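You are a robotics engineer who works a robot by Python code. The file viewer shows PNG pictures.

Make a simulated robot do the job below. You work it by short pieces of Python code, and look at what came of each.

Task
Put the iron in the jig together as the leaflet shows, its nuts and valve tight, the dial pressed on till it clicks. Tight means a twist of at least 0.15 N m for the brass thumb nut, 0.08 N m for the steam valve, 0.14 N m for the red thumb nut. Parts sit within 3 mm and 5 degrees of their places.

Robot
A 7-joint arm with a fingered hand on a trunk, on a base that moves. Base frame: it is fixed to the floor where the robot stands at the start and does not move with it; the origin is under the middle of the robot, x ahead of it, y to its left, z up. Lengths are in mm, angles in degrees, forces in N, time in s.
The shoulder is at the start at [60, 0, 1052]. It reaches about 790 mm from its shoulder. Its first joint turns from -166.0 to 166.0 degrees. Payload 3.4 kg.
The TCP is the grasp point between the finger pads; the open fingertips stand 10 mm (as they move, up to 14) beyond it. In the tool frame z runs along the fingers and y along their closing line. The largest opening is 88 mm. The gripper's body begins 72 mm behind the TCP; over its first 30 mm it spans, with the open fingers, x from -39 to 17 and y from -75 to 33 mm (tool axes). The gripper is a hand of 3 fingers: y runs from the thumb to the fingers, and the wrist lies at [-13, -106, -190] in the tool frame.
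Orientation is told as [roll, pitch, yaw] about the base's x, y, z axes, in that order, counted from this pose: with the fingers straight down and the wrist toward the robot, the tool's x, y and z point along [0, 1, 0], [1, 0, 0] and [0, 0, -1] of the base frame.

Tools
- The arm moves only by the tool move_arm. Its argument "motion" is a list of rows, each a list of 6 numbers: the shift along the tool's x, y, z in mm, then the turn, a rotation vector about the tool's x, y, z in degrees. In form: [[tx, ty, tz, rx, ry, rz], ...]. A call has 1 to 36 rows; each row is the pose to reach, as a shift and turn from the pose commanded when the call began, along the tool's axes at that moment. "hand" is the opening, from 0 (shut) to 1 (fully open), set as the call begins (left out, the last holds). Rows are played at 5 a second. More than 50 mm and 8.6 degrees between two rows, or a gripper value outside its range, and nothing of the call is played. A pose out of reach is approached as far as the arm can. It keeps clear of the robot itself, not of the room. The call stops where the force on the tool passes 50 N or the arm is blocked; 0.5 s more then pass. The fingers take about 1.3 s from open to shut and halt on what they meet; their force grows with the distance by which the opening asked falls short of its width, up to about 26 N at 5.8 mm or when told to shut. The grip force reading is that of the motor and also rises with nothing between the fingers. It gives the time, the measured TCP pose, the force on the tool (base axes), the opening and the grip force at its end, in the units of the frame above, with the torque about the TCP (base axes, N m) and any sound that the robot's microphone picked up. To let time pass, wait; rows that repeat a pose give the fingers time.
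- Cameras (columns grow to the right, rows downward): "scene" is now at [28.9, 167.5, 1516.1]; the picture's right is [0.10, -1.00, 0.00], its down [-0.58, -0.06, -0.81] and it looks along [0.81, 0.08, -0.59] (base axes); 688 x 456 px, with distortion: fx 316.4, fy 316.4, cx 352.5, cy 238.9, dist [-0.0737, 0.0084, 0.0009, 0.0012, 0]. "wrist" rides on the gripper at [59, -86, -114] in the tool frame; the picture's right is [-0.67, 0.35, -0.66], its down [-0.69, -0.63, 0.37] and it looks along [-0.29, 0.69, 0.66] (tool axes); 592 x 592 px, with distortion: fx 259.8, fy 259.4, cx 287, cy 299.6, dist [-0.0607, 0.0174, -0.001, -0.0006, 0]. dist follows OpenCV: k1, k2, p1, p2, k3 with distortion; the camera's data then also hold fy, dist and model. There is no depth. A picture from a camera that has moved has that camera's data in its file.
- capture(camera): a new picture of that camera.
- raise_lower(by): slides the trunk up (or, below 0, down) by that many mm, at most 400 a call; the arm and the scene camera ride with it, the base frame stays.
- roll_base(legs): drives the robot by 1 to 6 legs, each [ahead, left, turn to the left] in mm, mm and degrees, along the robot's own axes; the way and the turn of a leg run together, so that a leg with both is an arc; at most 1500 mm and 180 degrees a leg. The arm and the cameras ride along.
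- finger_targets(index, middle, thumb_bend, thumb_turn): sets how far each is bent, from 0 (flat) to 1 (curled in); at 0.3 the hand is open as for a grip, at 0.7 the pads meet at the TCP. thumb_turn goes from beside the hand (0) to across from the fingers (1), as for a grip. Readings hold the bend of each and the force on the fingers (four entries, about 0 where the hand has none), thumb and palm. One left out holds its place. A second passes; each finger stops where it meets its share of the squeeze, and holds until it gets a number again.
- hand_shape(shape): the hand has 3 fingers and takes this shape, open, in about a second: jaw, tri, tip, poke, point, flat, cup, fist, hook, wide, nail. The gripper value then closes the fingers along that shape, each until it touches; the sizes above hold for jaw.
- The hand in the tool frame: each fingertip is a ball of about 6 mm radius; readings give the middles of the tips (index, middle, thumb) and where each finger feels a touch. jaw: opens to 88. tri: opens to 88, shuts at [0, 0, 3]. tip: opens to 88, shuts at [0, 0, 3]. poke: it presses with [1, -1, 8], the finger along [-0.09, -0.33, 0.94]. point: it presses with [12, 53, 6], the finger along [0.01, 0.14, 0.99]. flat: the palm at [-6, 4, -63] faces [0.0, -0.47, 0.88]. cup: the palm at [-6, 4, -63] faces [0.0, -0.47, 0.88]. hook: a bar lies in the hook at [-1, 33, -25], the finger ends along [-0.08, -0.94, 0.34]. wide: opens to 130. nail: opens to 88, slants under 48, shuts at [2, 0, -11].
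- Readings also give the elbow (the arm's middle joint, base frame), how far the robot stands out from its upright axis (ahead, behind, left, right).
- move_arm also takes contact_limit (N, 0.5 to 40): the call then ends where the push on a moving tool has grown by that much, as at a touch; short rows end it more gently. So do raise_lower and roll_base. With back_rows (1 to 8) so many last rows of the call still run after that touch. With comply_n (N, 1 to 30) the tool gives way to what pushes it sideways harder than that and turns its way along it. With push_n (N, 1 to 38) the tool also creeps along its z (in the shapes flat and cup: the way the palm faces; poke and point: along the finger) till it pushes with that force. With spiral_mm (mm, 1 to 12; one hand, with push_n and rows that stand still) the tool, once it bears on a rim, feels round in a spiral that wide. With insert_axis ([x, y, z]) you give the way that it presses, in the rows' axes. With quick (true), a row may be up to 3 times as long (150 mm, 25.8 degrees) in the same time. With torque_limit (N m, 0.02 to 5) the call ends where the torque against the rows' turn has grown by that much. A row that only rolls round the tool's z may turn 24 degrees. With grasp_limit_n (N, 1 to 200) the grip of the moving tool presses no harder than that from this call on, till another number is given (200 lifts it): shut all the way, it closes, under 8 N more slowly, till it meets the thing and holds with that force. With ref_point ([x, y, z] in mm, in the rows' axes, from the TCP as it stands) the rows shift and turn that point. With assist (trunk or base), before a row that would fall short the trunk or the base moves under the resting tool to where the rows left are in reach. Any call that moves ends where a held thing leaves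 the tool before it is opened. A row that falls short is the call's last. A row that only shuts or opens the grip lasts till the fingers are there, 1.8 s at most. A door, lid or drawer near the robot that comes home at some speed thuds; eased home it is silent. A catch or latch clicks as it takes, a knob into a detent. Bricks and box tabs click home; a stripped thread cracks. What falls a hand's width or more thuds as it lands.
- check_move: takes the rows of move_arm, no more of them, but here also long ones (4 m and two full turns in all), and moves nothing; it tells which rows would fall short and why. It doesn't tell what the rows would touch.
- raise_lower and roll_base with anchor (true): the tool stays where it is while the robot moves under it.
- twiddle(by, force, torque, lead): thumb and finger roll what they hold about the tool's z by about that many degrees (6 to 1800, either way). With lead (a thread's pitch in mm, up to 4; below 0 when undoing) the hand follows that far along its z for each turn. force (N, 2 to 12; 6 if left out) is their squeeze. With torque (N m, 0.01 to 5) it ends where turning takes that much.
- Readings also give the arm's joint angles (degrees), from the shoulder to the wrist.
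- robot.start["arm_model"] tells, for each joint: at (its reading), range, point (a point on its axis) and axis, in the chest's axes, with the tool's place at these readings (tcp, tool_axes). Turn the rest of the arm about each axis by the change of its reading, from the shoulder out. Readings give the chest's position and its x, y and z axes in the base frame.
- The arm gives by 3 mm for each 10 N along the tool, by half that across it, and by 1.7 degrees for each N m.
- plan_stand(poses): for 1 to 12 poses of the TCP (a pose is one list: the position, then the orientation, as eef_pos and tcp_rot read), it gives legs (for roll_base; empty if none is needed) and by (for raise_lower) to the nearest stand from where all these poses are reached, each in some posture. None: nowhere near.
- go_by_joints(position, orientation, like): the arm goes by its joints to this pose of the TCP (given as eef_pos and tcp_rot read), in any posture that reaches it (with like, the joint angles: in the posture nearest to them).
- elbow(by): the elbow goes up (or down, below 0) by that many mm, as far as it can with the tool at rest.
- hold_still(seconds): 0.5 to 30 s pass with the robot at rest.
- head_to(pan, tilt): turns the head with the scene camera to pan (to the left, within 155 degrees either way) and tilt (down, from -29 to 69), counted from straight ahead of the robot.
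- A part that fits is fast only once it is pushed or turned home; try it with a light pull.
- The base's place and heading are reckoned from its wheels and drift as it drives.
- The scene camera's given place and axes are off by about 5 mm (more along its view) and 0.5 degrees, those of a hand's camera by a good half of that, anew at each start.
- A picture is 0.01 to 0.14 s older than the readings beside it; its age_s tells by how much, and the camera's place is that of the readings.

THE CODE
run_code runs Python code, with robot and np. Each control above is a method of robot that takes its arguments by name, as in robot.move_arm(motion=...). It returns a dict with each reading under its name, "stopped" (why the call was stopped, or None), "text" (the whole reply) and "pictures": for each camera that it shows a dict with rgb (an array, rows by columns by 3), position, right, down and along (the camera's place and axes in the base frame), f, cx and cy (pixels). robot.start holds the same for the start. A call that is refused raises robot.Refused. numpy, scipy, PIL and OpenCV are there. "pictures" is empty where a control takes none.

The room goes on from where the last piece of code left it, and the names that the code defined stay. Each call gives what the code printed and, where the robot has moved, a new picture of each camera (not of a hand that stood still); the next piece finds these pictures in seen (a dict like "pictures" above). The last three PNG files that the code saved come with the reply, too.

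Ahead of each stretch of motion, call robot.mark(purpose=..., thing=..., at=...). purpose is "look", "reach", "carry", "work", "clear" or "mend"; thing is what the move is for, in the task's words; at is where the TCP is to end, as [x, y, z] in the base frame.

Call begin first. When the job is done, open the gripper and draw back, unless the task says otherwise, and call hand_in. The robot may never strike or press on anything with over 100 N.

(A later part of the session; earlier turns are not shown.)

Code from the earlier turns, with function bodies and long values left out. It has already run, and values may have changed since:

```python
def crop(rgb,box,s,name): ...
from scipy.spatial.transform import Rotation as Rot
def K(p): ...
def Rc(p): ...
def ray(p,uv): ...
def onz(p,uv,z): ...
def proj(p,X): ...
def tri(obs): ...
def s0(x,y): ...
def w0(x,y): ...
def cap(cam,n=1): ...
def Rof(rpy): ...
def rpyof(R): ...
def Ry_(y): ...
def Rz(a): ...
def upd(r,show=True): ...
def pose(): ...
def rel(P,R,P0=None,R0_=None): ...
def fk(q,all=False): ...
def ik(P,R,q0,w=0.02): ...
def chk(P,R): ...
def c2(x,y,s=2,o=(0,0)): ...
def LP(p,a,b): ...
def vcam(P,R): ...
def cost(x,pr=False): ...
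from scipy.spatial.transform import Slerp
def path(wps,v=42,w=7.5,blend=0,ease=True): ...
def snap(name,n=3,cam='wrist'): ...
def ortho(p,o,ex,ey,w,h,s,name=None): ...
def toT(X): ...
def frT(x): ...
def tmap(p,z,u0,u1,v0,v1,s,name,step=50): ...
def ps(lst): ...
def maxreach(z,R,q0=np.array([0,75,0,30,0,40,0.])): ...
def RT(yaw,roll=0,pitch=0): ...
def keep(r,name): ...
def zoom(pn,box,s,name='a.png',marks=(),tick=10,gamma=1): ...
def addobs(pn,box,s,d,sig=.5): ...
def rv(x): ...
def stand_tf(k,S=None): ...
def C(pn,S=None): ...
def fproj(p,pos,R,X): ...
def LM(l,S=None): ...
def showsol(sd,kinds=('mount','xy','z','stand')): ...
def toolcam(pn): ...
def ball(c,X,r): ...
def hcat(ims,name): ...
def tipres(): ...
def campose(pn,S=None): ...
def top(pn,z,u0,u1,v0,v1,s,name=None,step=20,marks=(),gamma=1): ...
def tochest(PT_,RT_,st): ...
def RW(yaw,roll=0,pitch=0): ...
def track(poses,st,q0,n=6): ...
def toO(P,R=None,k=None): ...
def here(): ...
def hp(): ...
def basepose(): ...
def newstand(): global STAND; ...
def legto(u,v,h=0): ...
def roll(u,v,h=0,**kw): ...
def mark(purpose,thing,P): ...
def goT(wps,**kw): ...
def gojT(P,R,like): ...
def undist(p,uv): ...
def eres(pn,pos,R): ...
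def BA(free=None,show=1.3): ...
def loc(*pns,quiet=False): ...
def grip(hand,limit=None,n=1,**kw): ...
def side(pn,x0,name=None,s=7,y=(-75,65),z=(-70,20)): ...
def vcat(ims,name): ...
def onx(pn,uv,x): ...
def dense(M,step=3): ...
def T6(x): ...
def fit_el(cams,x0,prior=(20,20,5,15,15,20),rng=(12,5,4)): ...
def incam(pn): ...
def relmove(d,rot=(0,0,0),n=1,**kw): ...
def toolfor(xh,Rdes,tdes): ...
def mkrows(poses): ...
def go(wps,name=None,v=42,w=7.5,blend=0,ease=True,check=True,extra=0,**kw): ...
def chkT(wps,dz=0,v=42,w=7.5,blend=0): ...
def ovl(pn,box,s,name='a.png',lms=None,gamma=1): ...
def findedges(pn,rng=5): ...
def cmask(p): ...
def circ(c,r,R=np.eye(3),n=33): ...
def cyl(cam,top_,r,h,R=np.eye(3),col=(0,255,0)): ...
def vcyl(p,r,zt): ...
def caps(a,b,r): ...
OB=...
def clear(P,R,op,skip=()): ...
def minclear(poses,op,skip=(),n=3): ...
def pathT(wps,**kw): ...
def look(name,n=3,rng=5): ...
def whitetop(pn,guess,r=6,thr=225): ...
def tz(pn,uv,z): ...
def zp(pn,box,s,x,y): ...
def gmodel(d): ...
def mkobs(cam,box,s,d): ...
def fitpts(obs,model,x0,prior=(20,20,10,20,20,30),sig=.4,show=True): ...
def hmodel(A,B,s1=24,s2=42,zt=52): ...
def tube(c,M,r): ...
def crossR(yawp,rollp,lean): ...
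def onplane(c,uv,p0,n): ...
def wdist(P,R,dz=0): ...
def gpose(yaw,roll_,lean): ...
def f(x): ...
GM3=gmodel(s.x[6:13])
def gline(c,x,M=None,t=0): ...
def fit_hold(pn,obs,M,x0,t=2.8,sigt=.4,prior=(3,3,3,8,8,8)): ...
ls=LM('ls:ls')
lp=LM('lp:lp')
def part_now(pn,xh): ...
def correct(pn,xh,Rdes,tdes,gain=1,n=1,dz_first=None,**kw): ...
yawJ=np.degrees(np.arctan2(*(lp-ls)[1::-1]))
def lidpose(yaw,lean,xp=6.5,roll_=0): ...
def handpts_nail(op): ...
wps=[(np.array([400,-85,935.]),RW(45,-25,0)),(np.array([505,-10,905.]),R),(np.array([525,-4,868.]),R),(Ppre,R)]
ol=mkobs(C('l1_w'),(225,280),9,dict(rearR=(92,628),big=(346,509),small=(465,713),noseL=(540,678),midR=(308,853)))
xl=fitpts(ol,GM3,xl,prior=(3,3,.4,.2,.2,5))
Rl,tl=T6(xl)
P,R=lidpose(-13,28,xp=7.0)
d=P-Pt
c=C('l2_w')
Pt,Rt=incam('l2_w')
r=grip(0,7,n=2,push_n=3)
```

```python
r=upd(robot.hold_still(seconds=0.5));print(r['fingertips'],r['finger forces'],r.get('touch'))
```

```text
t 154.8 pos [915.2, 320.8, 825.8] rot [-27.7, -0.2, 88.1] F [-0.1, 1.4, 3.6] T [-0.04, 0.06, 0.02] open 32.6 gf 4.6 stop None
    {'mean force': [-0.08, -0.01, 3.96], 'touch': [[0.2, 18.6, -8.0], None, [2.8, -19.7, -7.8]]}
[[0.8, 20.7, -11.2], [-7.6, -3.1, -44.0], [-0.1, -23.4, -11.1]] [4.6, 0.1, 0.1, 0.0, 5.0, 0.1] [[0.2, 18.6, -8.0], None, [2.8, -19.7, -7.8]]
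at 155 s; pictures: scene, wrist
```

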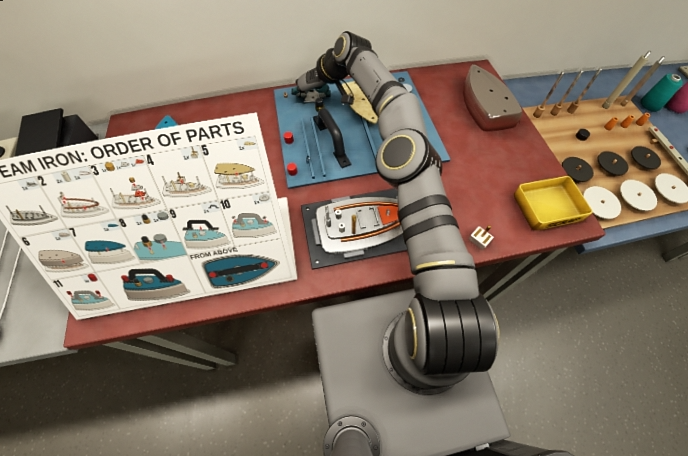

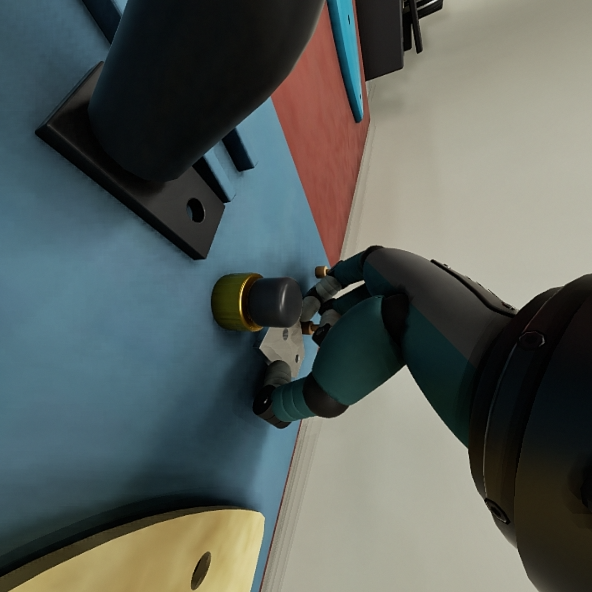

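```python
mark('carry','steel lid',[123.5,-108,850])
r=relmove([-4,0,14],n=4,extra=2);print(r['fingertips'],r['finger forces'],r.get('touch'))
look('l4');zoom('l4_w',(235,280,355,400),9,'a.png',gamma=.8)
```

```text
t 156.2 pos [911.2, 320.9, 838.4] rot [-27.7, -0.1, 88.0] F [0.7, -0.3, -0.8] T [0.03, 0.01, 0.0] open 30.7 gf 3.5 stop None
    {'mean force': [0.15, 0.18, -0.69], 'touch': [[1.6, 18.1, -5.1], None, [5.0, -20.1, -5.0]], "joints allow a turn about the tool's z of": [140.0, 0.0]}
  T: [530.3  -5.2 838.4] yaw 76.8 roll -27.7 pitch -0.1 q [12, 76, 56, 30, -24, 51, -86] chest z 960.4
[[1.6, 20.7, -9.7], [-8.4, -1.4, -44.7], [1.2, -22.6, -10.7]] [3.4, 0.0, 0.0, 0.0, 3.4, 0.0] [[1.6, 18.1, -5.1], None, [5.0, -20.1, -5.0]]
  cam says [531.29  -5.09 838.58] [-27.8   -0.06  76.8 ] ['mAB', 'mBC']
at 156 s; pictures: scene, wrist, a.png
```

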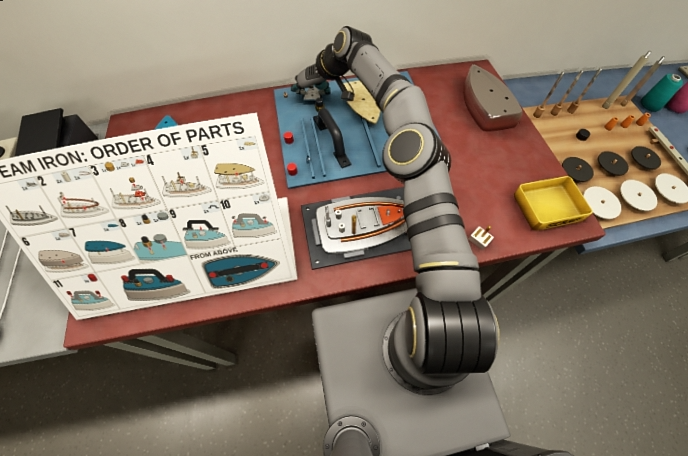

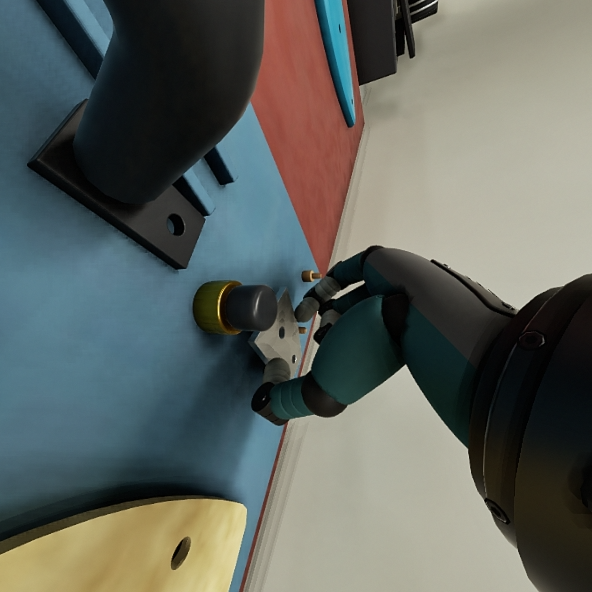

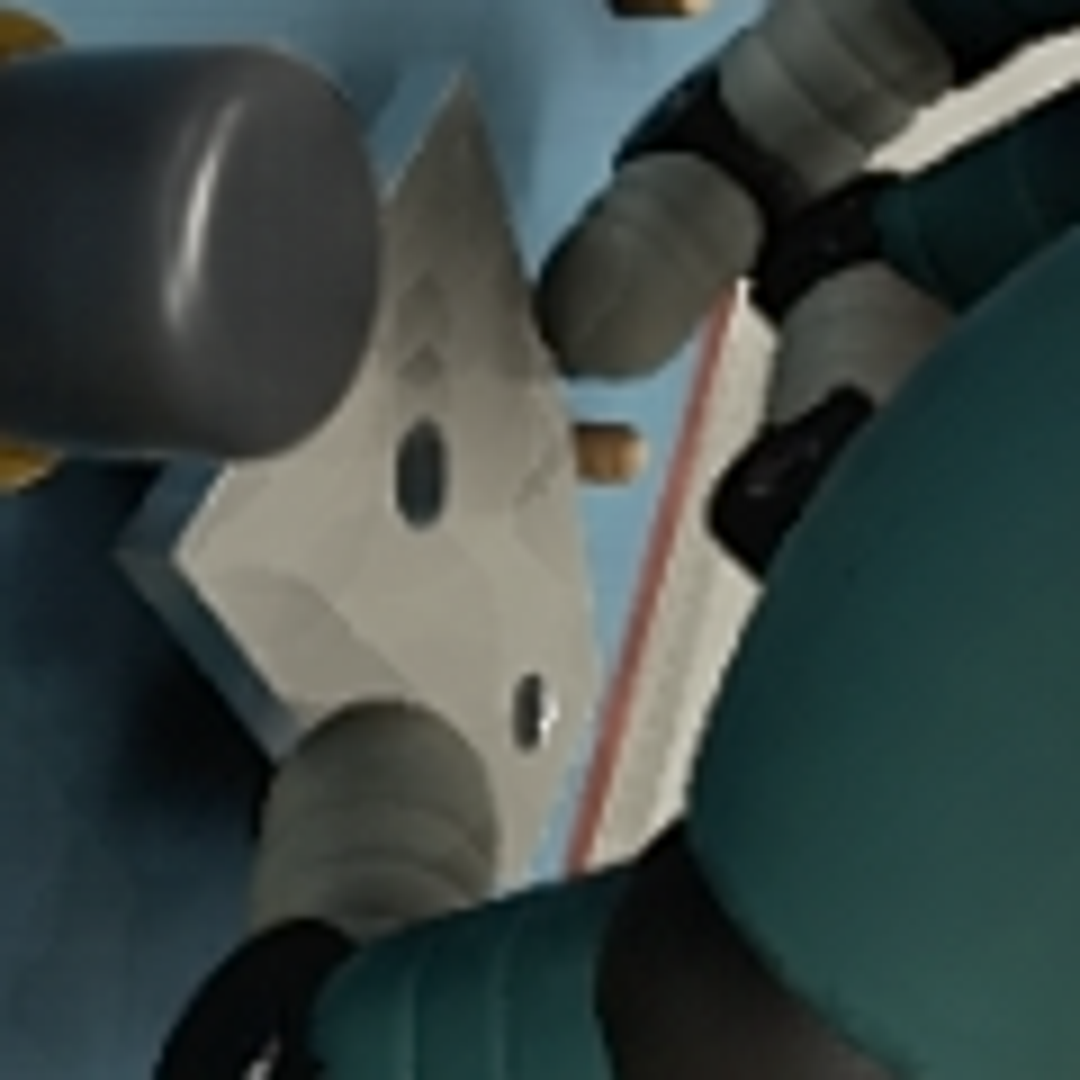

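```python
oh=mkobs(toolcam('l4_w'),(235,280),9,dict(rearL=(466,68),rearR=(174,553),big=(422,472),small=(534,713),noseL=(603,672)))
xh=fit_hold('l4_w',oh,GM3,[9,0,-10,178,-28,176],t=4);part_now('l4_w',xh)
P0,R0_=here()
wps=[(P0+[-10,-2,45],R0_),(np.array([470,-50,915.]),RW(72,-28,0)),(np.array([380,-95,925.]),RW(58,-28,0)),(np.array([290,-95,925.]),RW(42,-28,0))]
pp=pathT(wps,v=16,w=4,blend=1.2)
print(len(pp),minclear(pp,32),chkT(wps,v=16,w=4,blend=1.2))
Rh,th=T6(xh)
def partclear(pp,xh,pts):
    Rh,th=T6(xh);out={}
    for P_,R_ in pp:
        X=(np.array(pts,float)@Rh.T+th)@R_.T+P_
        for k,o in OB.items():
            if o[0]=='c':
                dr=np.linalg.norm(X[:,:2]-o[1],axis=1)-o[2];dz=X[:,2]-o[3];d=np.where(dz>0,np.hypot(np.maximum(dr,0),dz),dr)
            else:
                ab=o[2]-o[1];t=np.clip((X-o[1])@ab/(ab@ab),0,1);d=np.linalg.norm(X-o[1]-t[:,None]*ab,axis=1)-o[3]
            out[k]=min(out.get(k,1e9),d.min())
    return [(k,round(float(d),1)) for k,d in sorted(out.items(),key=lambda x:x[1])[:4]]
LIDP=dense(np.array([np.array(GM3[k],float)-[0,0,4] for k in ['rearL','midL','noseL','noseR','midR','rearR','rearL']]),4)
print(partclear(pp,xh,LIDP))
```

```text
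hold [  7.71  -0.49  -9.07 178.97 -25.62 181.03] rms 0.54 sd [0.3  0.43 0.56 0.52 0.4  0.4 ] touch [array([ 6.9, 18.7, -0.7]), array([  4.5, -19.5,  -2.7])]
  part at [520.43  -3.05 843.01] rpy [ -0.49  -2.18 -14.13]
21 [('peg1', 15.3), ('valve', 20.1), ('handle', 26.0)] every row is in reach
[('valve', 6.4), ('peg1', 11.7), ('handle', 33.1), ('h3', 33.1)]
at 156 s; pictures: scene, wrist
```

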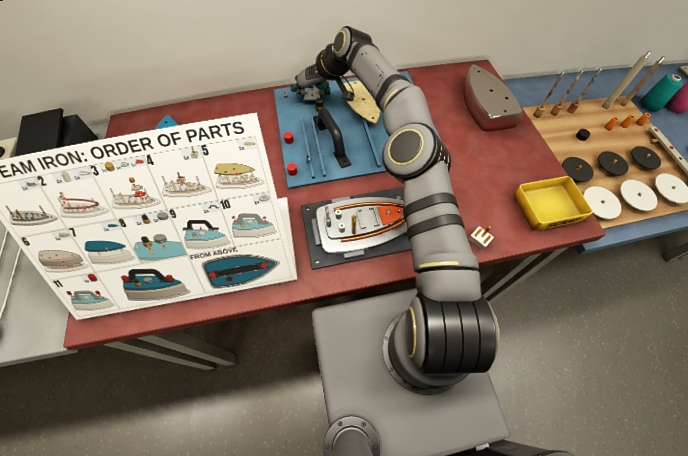

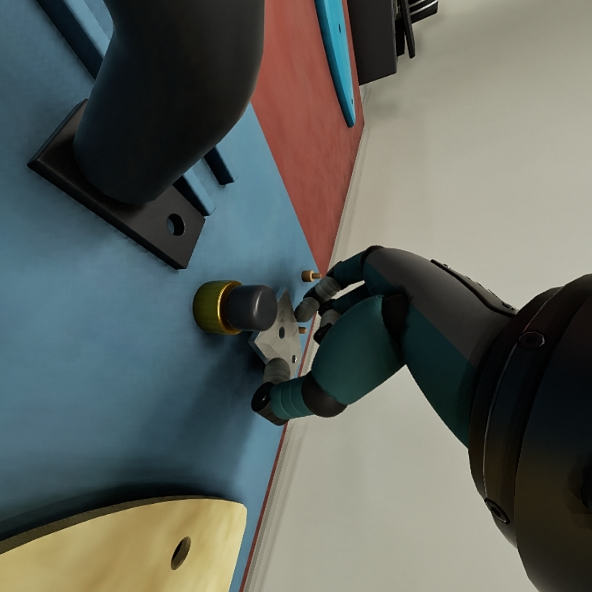

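```python
wps=[(P0+[-4,-4,36],R0_),(np.array([500,-60,882.]),RW(70,-28,0)),(np.array([430,-105,884.]),RW(52,-28,0)),(np.array([350,-112,884.]),RW(32,-28,0))]
pp=pathT(wps,v=15,w=4,blend=1.2)
print(len(pp),minclear(pp,32),partclear(pp,xh,LIDP),chkT(wps,v=15,w=4,blend=1.2))
print('after base',minclear([(wps[-1][0]-[d,0,0],wps[-1][1]) for d in (60,125,135)],32))
r=goT(wps,v=15,w=4,blend=1.2);print(r['finger forces'],r.get('touch'))
if r.get('touch') and r['touch'][0] and r['touch'][2]:
    r=roll(-313,-95,0);print(r['finger forces'],r.get('touch'))
    snap('l5');snap('l5',cam='scene');loc('l5_w','l5_s');print(basepose());hp()
    zoom('l5_w',(235,280,355,400),9,'a.png',gline(toolcam('l5_w'),xh),gamma=.8)
```

```text
19 [('peg1', 14.2), ('valve', 20.6), ('handle', 26.2)] [('valve', 8.3), ('peg1', 11.2), ('mica', 40.3), ('handle', 40.5)] every row is in reach
after base [('handle', 35.2), ('h2', 35.2), ('fs', 35.4)]
t 160.9 pos [755.7, 180.3, 882.3] rot [-28.2, -0.1, 43.4] F [0.0, -0.2, 0.2] T [0.02, -0.02, -0.01] open 30.7 gf 3.4 stop None
    {'touch': [[2.8, 18.0, -3.9], None, [4.8, -19.6, -4.5]], "joints allow a turn about the tool's z of": [0.0, -170.0]}
  T: [ 350.5 -112.9  882.3] yaw 32.2 roll -28.2 pitch -0.1 q [22, 12, 24, 115, -22, 10, -23] chest z 960.4
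[3.7, 0.0, 0.0, 0.0, 3.6, 0.0] [[2.8, 18.0, -3.9], None, [4.8, -19.6, -4.5]]
t 162.4 pos [637.2, 165.5, 882.3] rot [-28.2, 0.0, 44.0] F [-0.6, -0.7, -0.9] T [0.01, -0.02, -0.01] open 30.5 gf 2.9 stop None
    {'touch': [[2.7, 18.1, -4.0], None, [5.7, -19.6, -5.0]]}
  base [-318.4  -96.5   -0.1]
  T: [ 231.3 -104.4  882.3] yaw 32.8 roll -28.2 pitch 0.0 q [22, 12, 23, 115, -23, 9, -22] chest z 960.6
[3.7, 0.1, 0.0, 0.0, 3.6, 0.0] [[2.7, 18.1, -4.0], None, [5.7, -19.6, -5.0]]
loc [('l5_w', ['pBC', 'pCD', 'mAB', 'mCD', 'mDA'], array([-0.01, -0.03,  0.02,  0.03, -0.01, -0.  ])), ('l5_s', ['pAB', 'pBC', 'pCD', 'pDA', 'mAB', 'mCD', 'mDA'], array([ 0.04,  0.08, -0.02,  0.02,  0.01,  0.02]))] [(('stand', 5), array([-2.14,  1.49, -0.41]), array([0.51, 1.08, 0.09]))]
(np.float64(-316.64126345655643), np.float64(-96.50886593875536), np.float64(-0.2067642758387791))
  T: [ 233.1 -105.5  882.3] yaw 32.7 roll -28.2 pitch 0.0 q [22, 12, 23, 115, -23, 9, -22] chest z 960.6
at 162 s; pictures: scene, wrist, a.png
```

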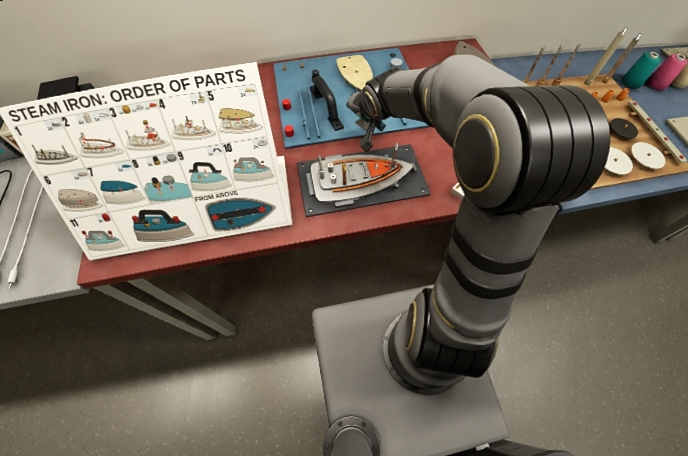

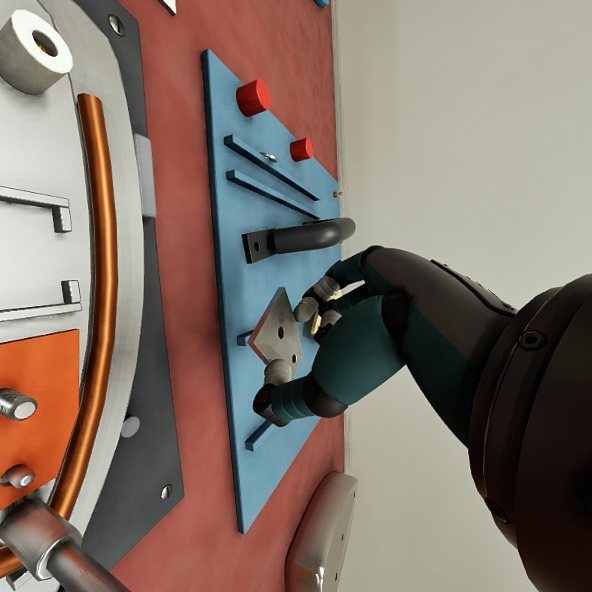

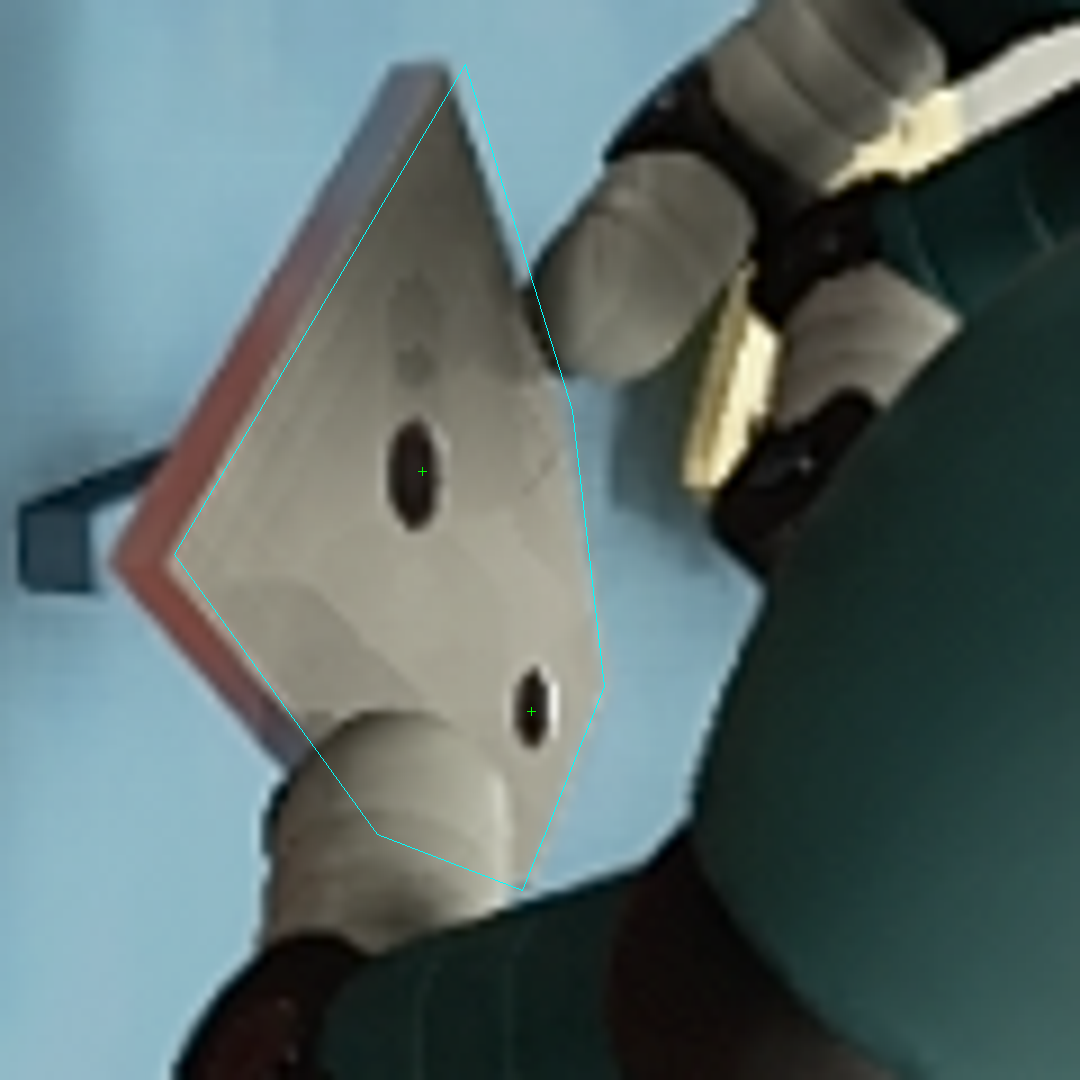

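```python
oh=mkobs(toolcam('l5_w'),(235,280),9,dict(rearL=(446,64),rearR=(170,566),big=(416,475),small=(536,709),noseL=(604,680)))
xh=fit_hold('l5_w',oh,GM3,xh,t=4);part_now('l5_w',xh)
Pd,Rd=toolfor(xh,Rz(yawJ),np.array([ls[0],ls[1]+1,ls[2]+4+6]));print(Pd.round(1),rpyof(Rd).round(1))
Rm=Slerp([0,1],Rot.from_matrix([here()[1],Rd]))
wps=[(np.array([175,-99,884.]),Rm(.7).as_matrix()),(Pd+[3,6,12],Rd),(Pd,Rd)]
pp=pathT(wps,v=13,w=4,blend=.7);print(len(pp),minclear(pp,32,n=4),partclear(pp,xh,LIDP),chkT(wps+[(Pd-[0,1,22],Rd)],v=13,w=4))
r=goT(wps,v=13,w=4,blend=.7,extra=1);print(r['finger forces'],r.get('touch'))
look('l6');part_now('l6_w',xh)
c=C('l6_w');zoom('l6_w',(235,280,355,400),9,'a.png',gline(toolcam('l6_w'),xh)+cyl(c,ls,3,13)+cyl(c,lp,2,5),gamma=.8);ovl('l6_w',(140,170,290,400),5,'b.png',gamma=.9)
```

```text
hold [  7.81  -0.58  -8.63 178.35 -24.54 179.78] rms 0.12 sd [0.22 0.33 0.42 0.46 0.39 0.28] touch [array([ 6.6, 18.7, -1.5]), array([  3.4, -19. ,  -3. ])]
  part at [226.71 -96.85 886.33] rpy [ -1.69  -3.71 -57.12]
[ 124.3 -105.3  870.3] [-24.5  -1.7   0.2]
12 [('ls', 17.1), ('fs', 24.5), ('lp', 26.1), ('pipe', 28.9)] [('fs2', 4.4), ('fs', 6.4), ('lp', 14.6), ('ls', 14.8)] every row is in reach
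t 165.2 pos [531.5, 142.5, 870.2] rot [-24.5, -1.8, 11.4] F [-0.2, 0.0, -1.4] T [0.0, -0.01, 0.01] open 30.5 gf 3.0 stop None
    {'touch': [[3.3, 17.9, -4.2], None, [4.6, -20.2, -4.7]], "joints allow a turn about the tool's z of": [200.0, -10.0]}
  T: [ 124.9 -107.3  870.2] yaw 0.1 roll -24.5 pitch -1.8 q [-11, -4, 1, 135, -69, 29, 61] chest z 960.6
[3.5, 0.1, 0.0, 0.0, 3.4, 0.0] [[3.3, 17.9, -4.2], None, [4.6, -20.2, -4.7]]
  cam says [ 124.21 -106.4   869.99] [-24.53  -1.9    0.15] ['pBC', 'pCD', 'pDA', 'mAB', 'mDA']
  part at [123.45 -95.71 874.58] rpy [  0.15   0.   -89.65]
at 165 s; pictures: scene, wrist, a.png, b.png
```

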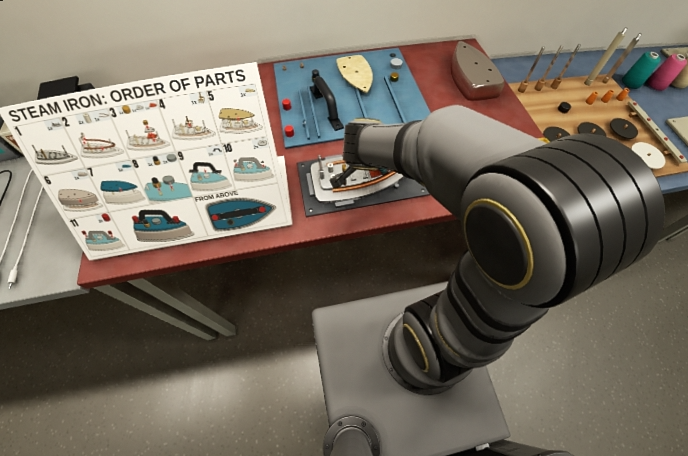

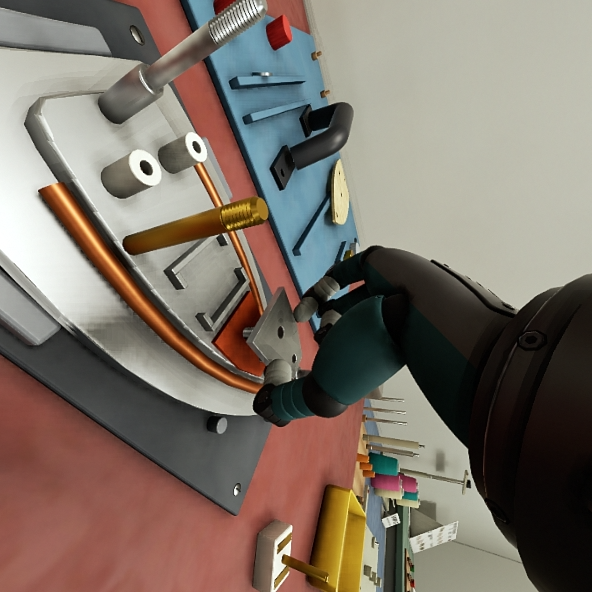

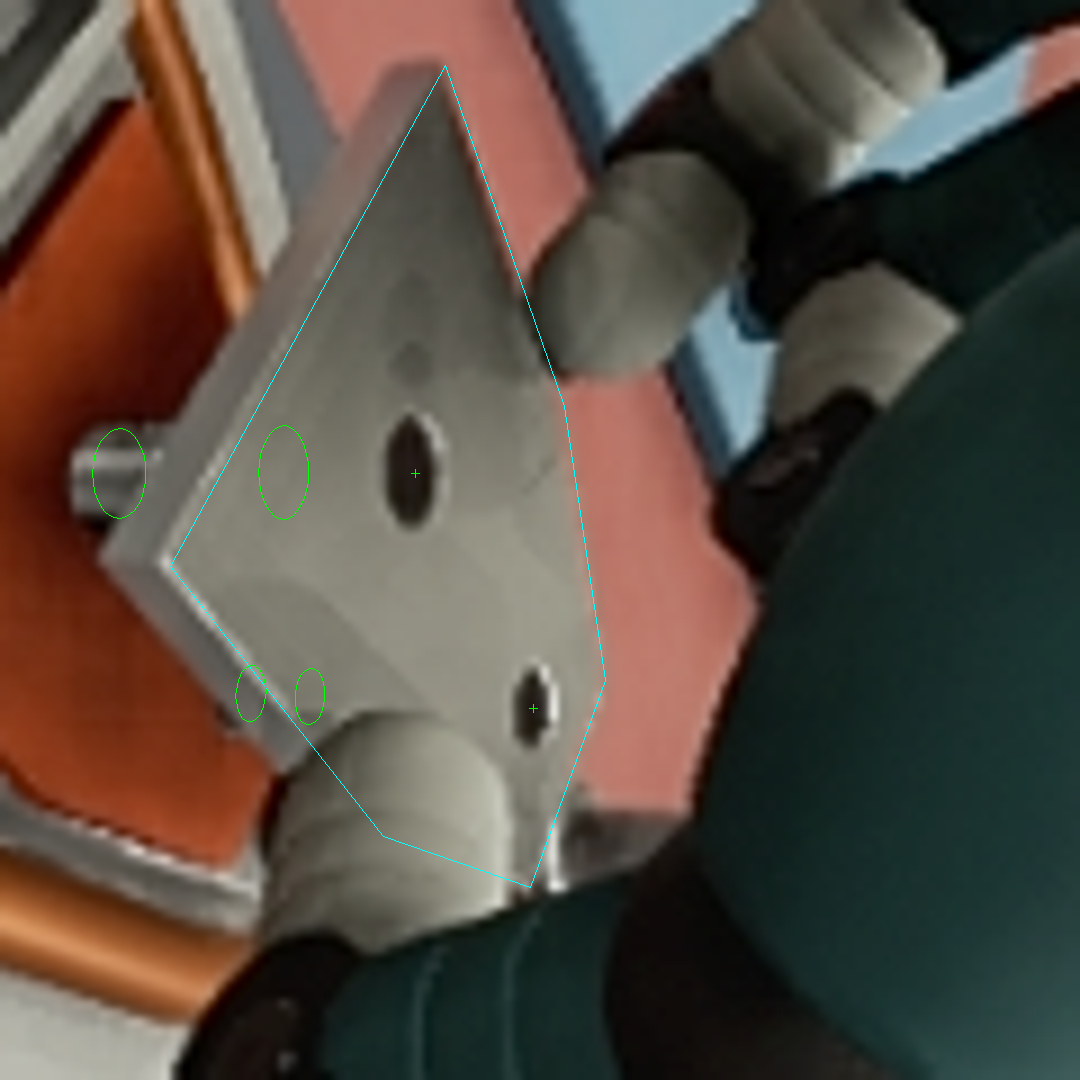

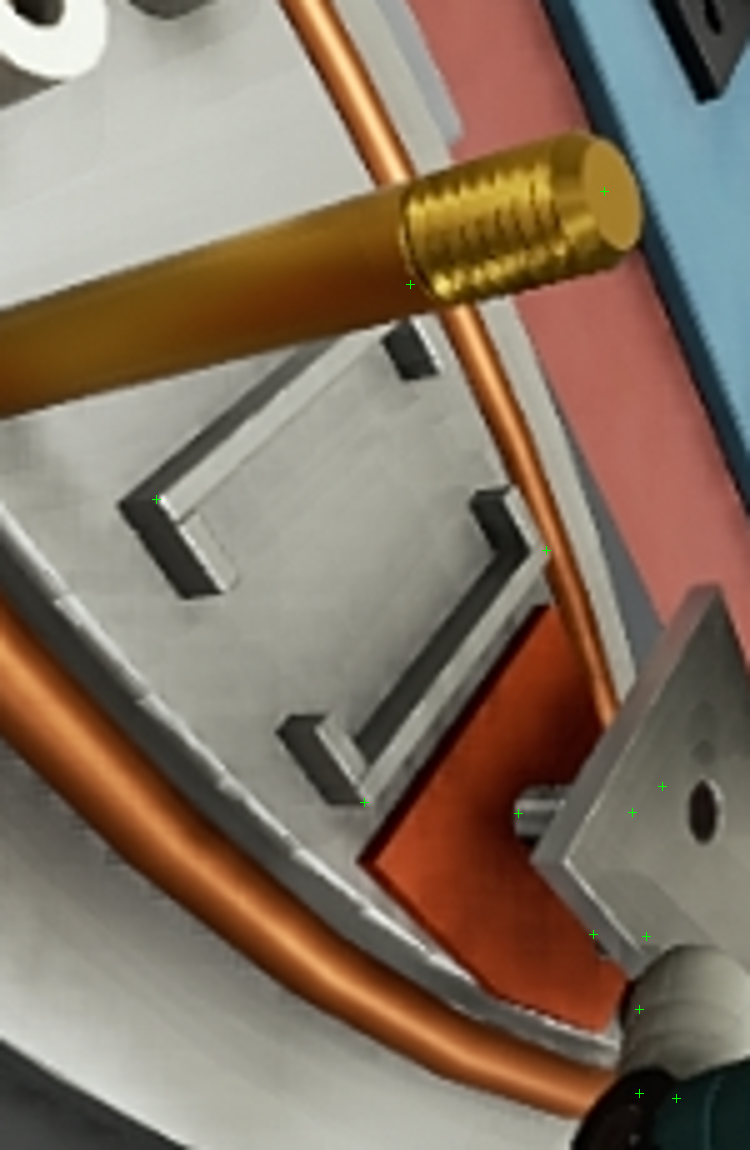

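```python
r=relmove([0,0.1,-10.5],n=6,extra=1,contact_limit=1.0);print(r['finger forces'],r.get('touch'))
look('l7');part_now('l7_w',xh)
c=C('l7_w');zoom('l7_w',(235,280,355,400),9,'a.png',gline(toolcam('l7_w'),xh)+cyl(c,lp,2,5),gamma=.8)
```

```text
t 166.9 pos [530.0, 142.8, 864.0] rot [-24.5, -1.8, 11.4] F [-0.7, 0.2, 0.0] T [-0.03, 0.04, -0.02] open 30.1 gf 3.4 stop stopped in row 6: the force on the tool changed by as much as was asked; the commanded pose now lies on the row's line, as far along as the tool got
    {'touch': [[4.6, 16.9, -5.1], None, [4.4, -19.9, -4.9]], "joints allow a turn about the tool's z of": [200.0, -10.0], 'stopped in row 6': "the force on the tool changed by as much as was asked; the commanded pose now lies on the row's line, as far along as the tool got"}
  T: [ 123.5 -106.7  864. ] yaw 0.1 roll -24.5 pitch -1.8 q [-11, -3, 1, 135, -71, 28, 63] chest z 960.6
[3.7, 0.0, 0.1, 0.1, 3.6, 0.1] [[4.6, 16.9, -5.1], None, [4.4, -19.9, -4.9]]
  cam says [ 124.02 -105.99  864.26] [-24.53  -1.89   0.12] ['pBC', 'pCD', 'pDA', 'mAB', 'mDA']
  part at [123.27 -95.31 868.84] rpy [  0.15   0.   -89.68]
at 167 s; pictures: scene, wrist, a.png
```

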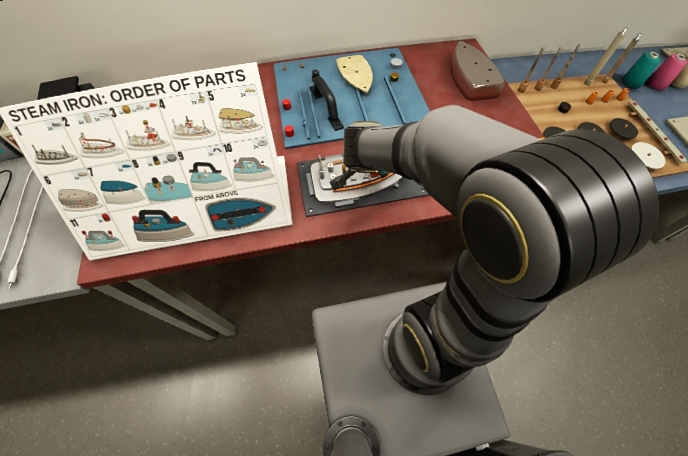

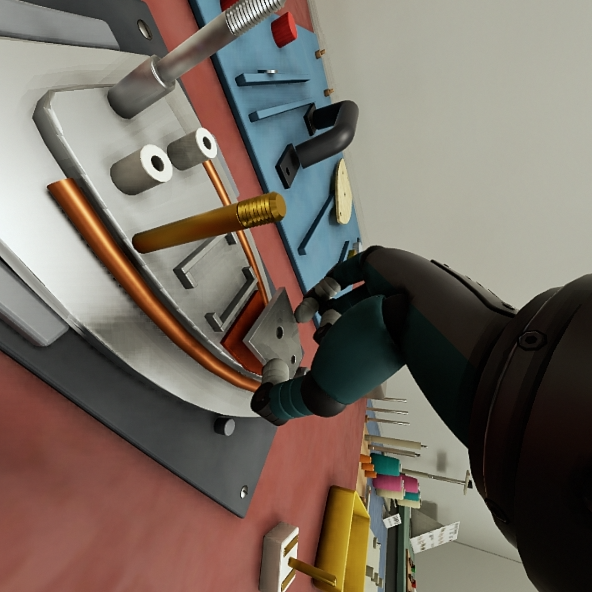

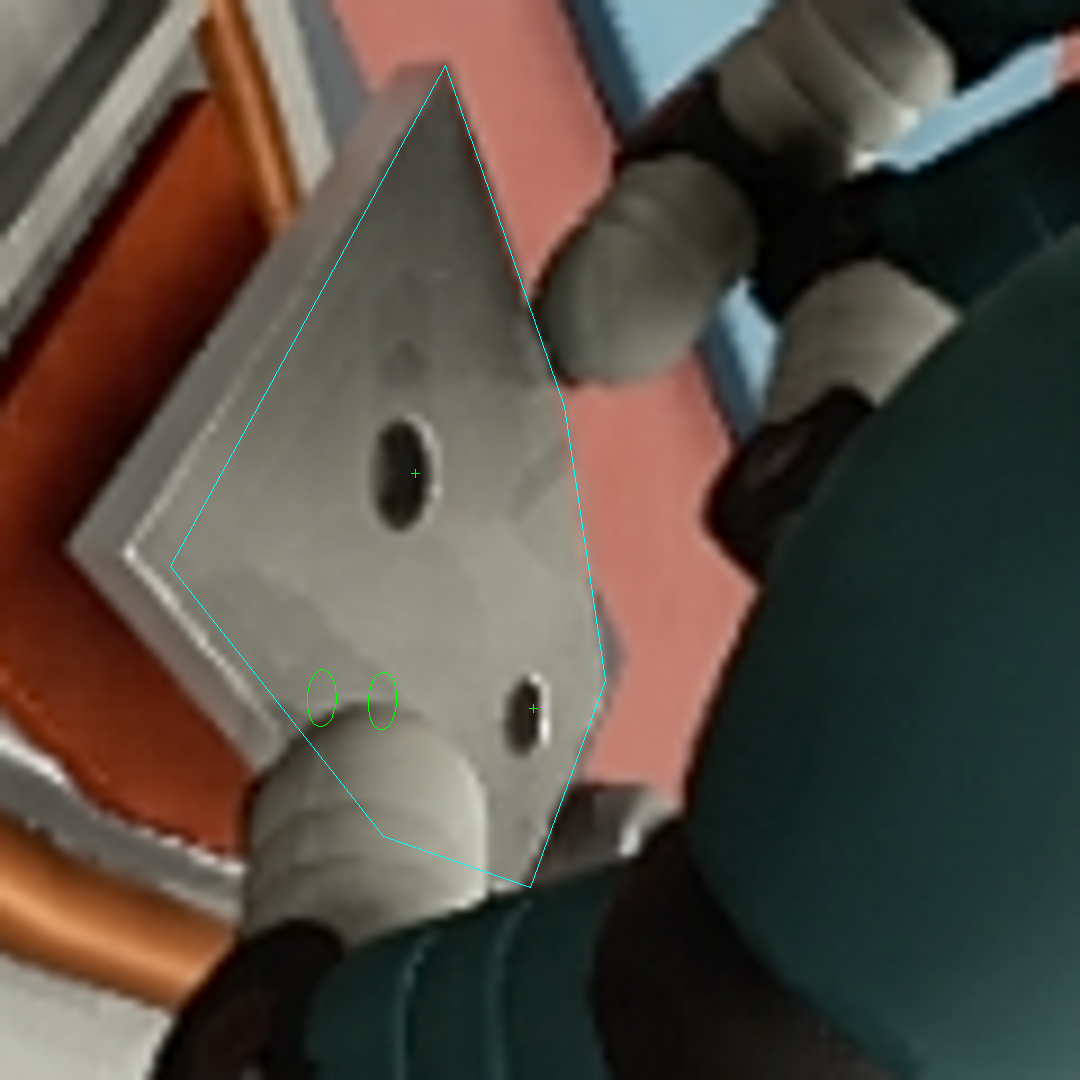

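```python
print(r['fingertips'])
oh=mkobs(toolcam('l7_w'),(235,280),9,dict(rearL=(447,66),rearR=(126,553),big=(403,473),small=(528,717)))
xh7=fit_hold('l7_w',oh,GM3,xh,t=4);part_now('l7_w',xh7)
x_=fitpts(oh,GM3,xh,prior=(3,3,3,8,8,8));part_now('l7_w',x_)
c=C('l7_w')
for z in (867,868,869,870): print(z,onz(c,c2(403,473,9,(235,280)),z).round(2),onz(c,c2(528,717,9,(235,280)),z).round(2))
zoom('l7_w',(235,280,355,400),9,'a.png',gline(toolcam('l7_w'),xh7)+cyl(c,ls,3,0),gamma=.6)
ovl('l7_w',(140,170,290,400),5,'b.png',gamma=.9)
```

```text
[[1.0, 19.3, -11.3], [-8.0, -2.5, -45.6], [1.8, -24.1, -10.9]]
hold [  8.69  -1.4   -8.7  180.67 -22.75 181.4 ] rms 0.05 sd [0.22 0.34 0.43 0.51 0.46 0.34] touch [array([ 4.7, 18.4, -2.1]), array([  5.8, -18.4,  -1.5])]
  part at [122.45 -94.48 868.51] rpy [  3.15  -1.74 -91.23]
fit [  8.58  -1.2   -8.46 180.77 -22.69 181.37] rms 0.04 px sd [0.4  0.67 0.81 0.66 0.54 0.39]
  part at [122.66 -94.68 868.35] rpy [  3.24  -1.79 -91.21]
867 [124.43 -96.44 867.  ] [ 124.73 -120.81  867.  ]
868 [123.18 -95.17 868.  ] [ 123.47 -119.22  868.  ]
869 [121.92 -93.91 869.  ] [ 122.22 -117.62  869.  ]
870 [120.67 -92.65 870.  ] [ 120.96 -116.03  870.  ]
at 167 s; pictures: a.png, b.png
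```

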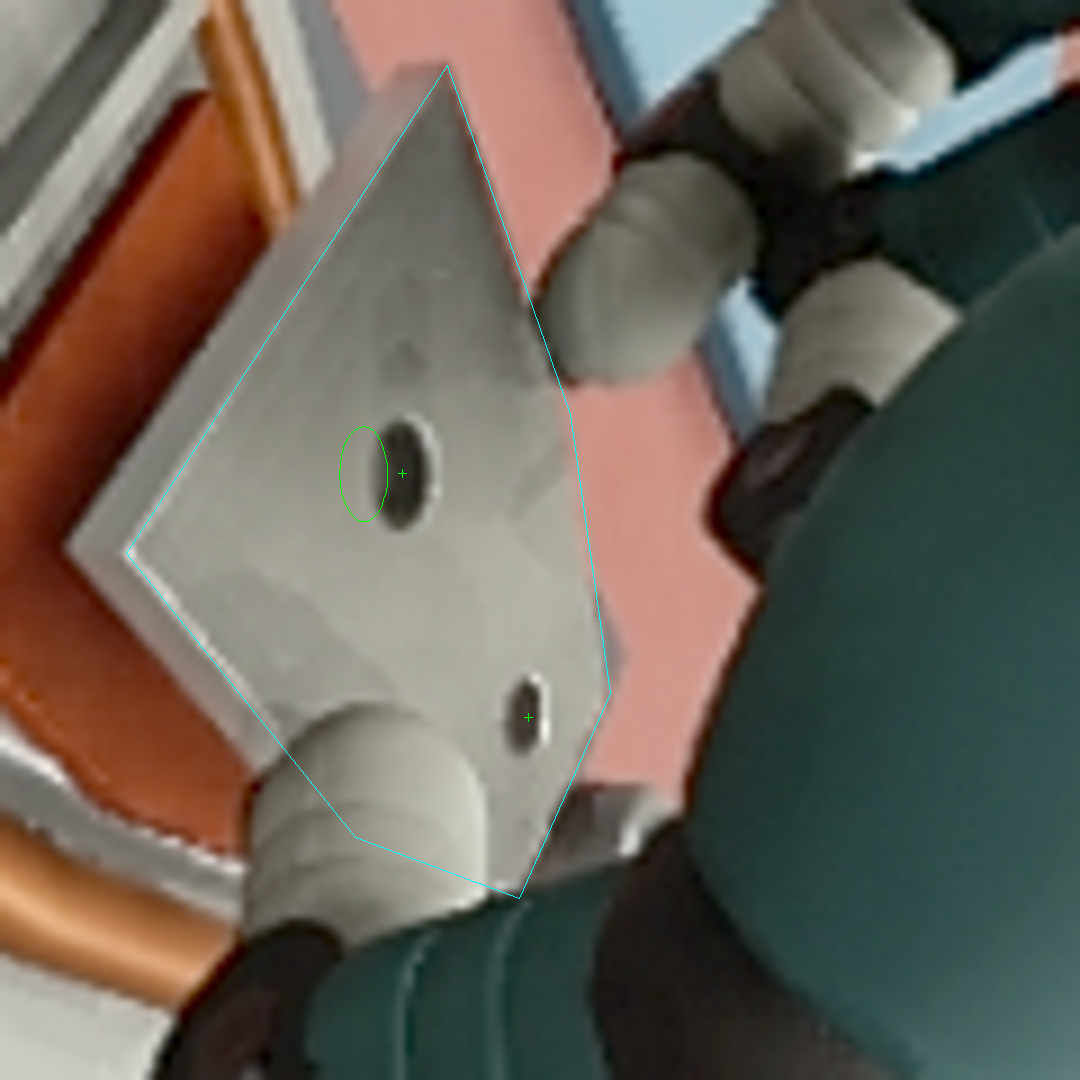

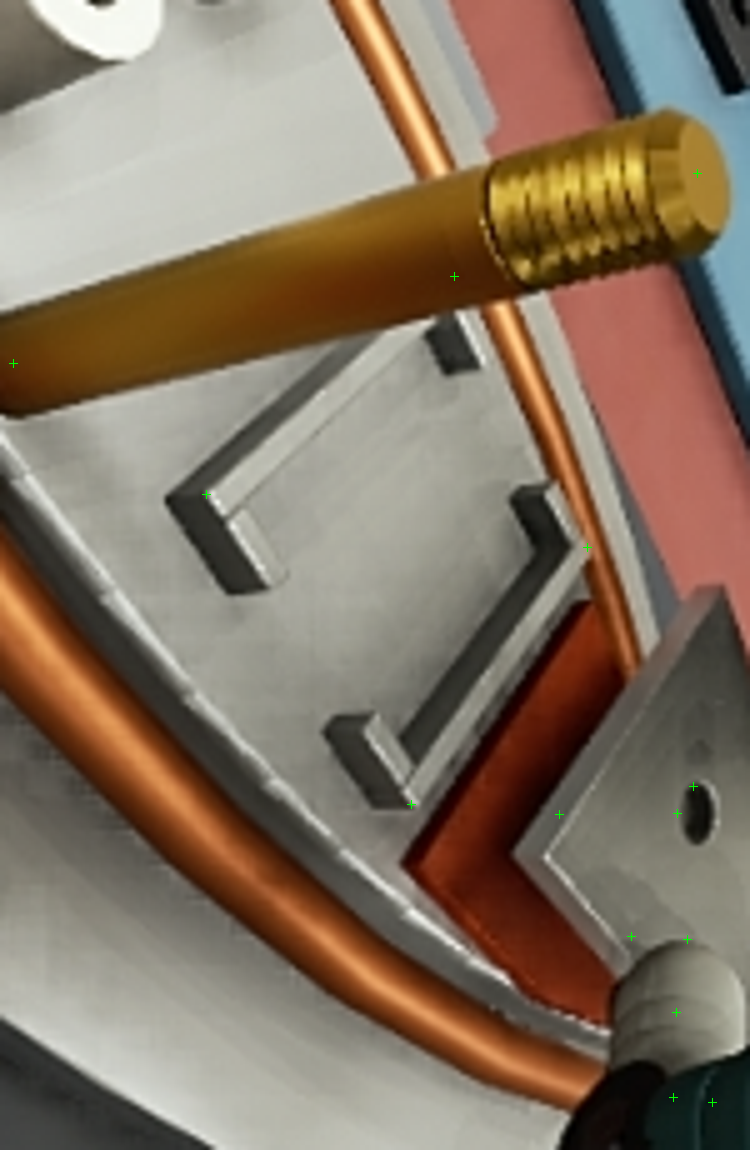

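```python
xh=(xh7+x_)/2
d,rot=correct('l7_w',xh,Rz(yawJ),[ls[0],ls[1],ls[2]+4+1.0])
r=relmove(d*[.9,.9,1],rot,n=2,extra=1);print(r['finger forces'],r.get('touch'))
look('l8');part_now('l8_w',xh)
c=C('l8_w');zoom('l8_w',(235,280,355,400),9,'a.png',gline(toolcam('l8_w'),xh)+cyl(c,ls,3,0),gamma=.7)
```

```text
corr [ 1.05 -0.86  0.99] [1.78 3.18 1.6 ]
t 167.8 pos [531.5, 141.4, 865.4] rot [-22.7, 1.2, 13.0] F [-1.0, 0.3, -0.5] T [-0.04, -0.01, 0.01] open 30.2 gf 3.6 stop None
    {'touch': [[4.0, 18.0, -4.3], None, [4.6, -20.0, -4.9]], "joints allow a turn about the tool's z of": [200.0, 0.0]}
  T: [ 124.7 -108.4  865.4] yaw 1.7 roll -22.7 pitch 1.2 q [-10, -3, -1, 134, -60, 26, 50] chest z 960.6
[3.4, 0.0, 0.0, 0.0, 3.5, 0.0] [[4.0, 18.0, -4.3], None, [4.6, -20.0, -4.9]]
  cam says [ 124.13 -107.3   865.08] [-22.57   1.13   1.6 ] ['pBC', 'pCD', 'pDA', 'mAB', 'mDA']
  part at [122.6  -96.07 869.72] rpy [  0.12   0.13 -89.68]
at 168 s; pictures: scene, wrist, a.png
```

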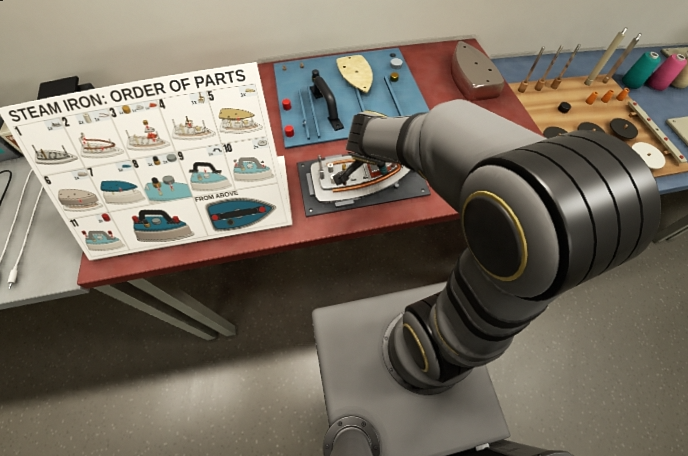

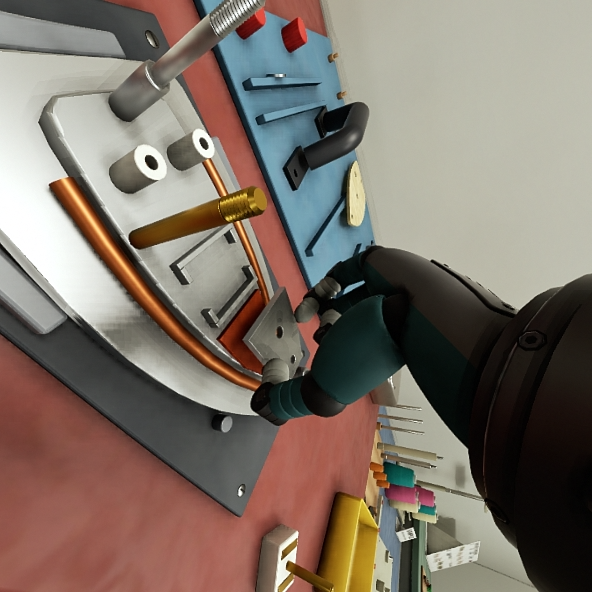

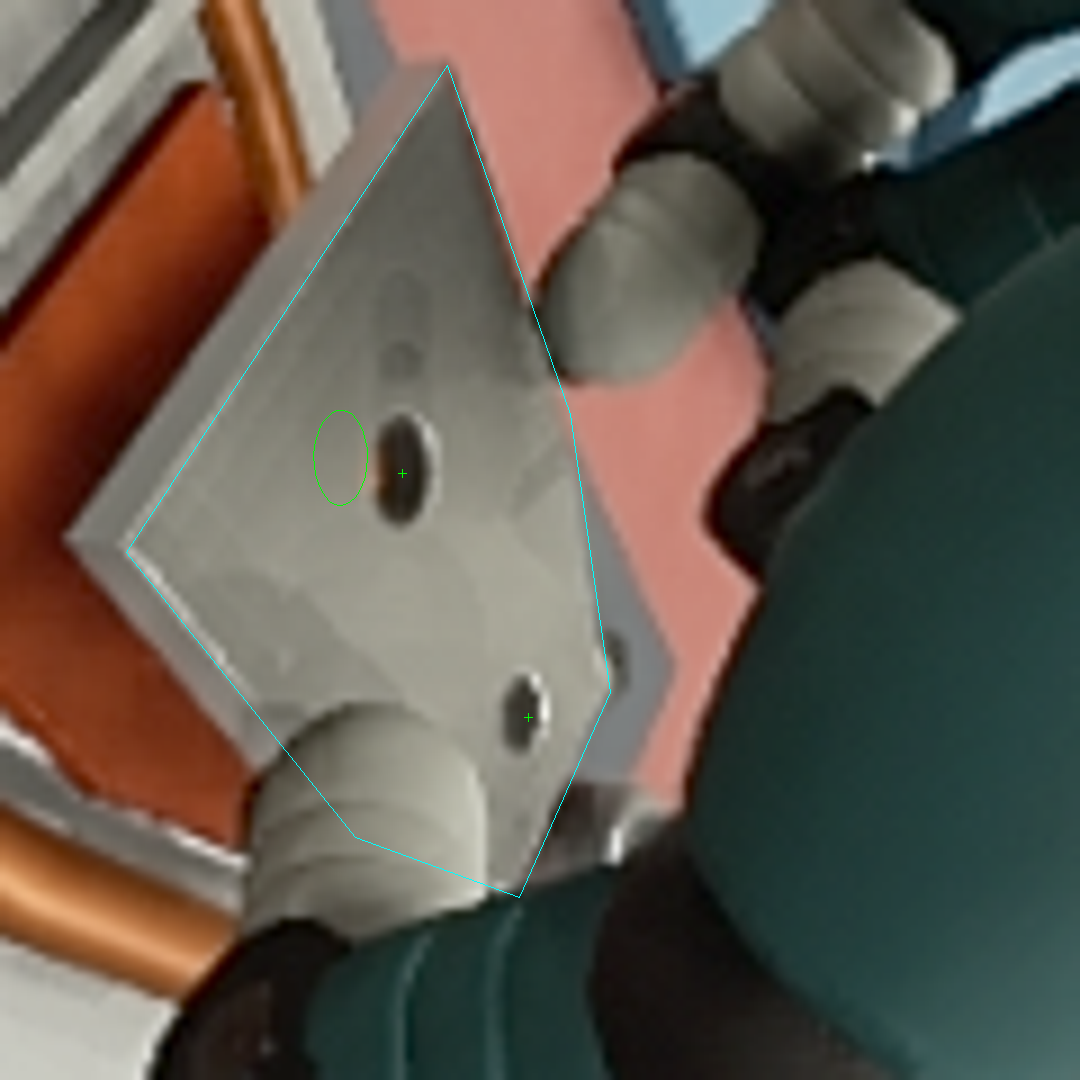

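```python
r=relmove([0.8,0.35,-0.3],n=1,extra=1);print(r['finger forces'],r.get('touch'))
look('l9');part_now('l9_w',xh)
c=C('l9_w');zoom('l9_w',(235,280,355,400),9,'a.png',gline(toolcam('l9_w'),xh)+cyl(c,ls,3,0),gamma=.7)
```

```text
t 168.5 pos [531.4, 142.5, 863.6] rot [-22.7, 1.2, 13.0] F [0.2, 0.0, -0.9] T [-0.03, 0.02, 0.04] open 30.2 gf 3.1 stop None
    {'touch': [[3.4, 17.6, -5.2], None, [4.4, -19.0, -5.2]], "joints allow a turn about the tool's z of": [200.0, 0.0]}
  T: [ 124.8 -107.3  863.6] yaw 1.7 roll -22.7 pitch 1.2 q [-10, -3, -1, 133, -60, 26, 50] chest z 960.6
[4.0, 0.1, 0.1, 0.0, 4.0, 0.0] [[3.4, 17.6, -5.2], None, [4.4, -19.0, -5.2]]
  cam says [ 125.02 -106.57  864.78] [-22.61   1.11   1.56] ['pBC', 'pCD', 'pDA', 'mAB', 'mDA']
  part at [123.5  -95.34 869.4 ] rpy [  0.14   0.09 -89.72]
at 169 s; pictures: scene, wrist, a.png
```

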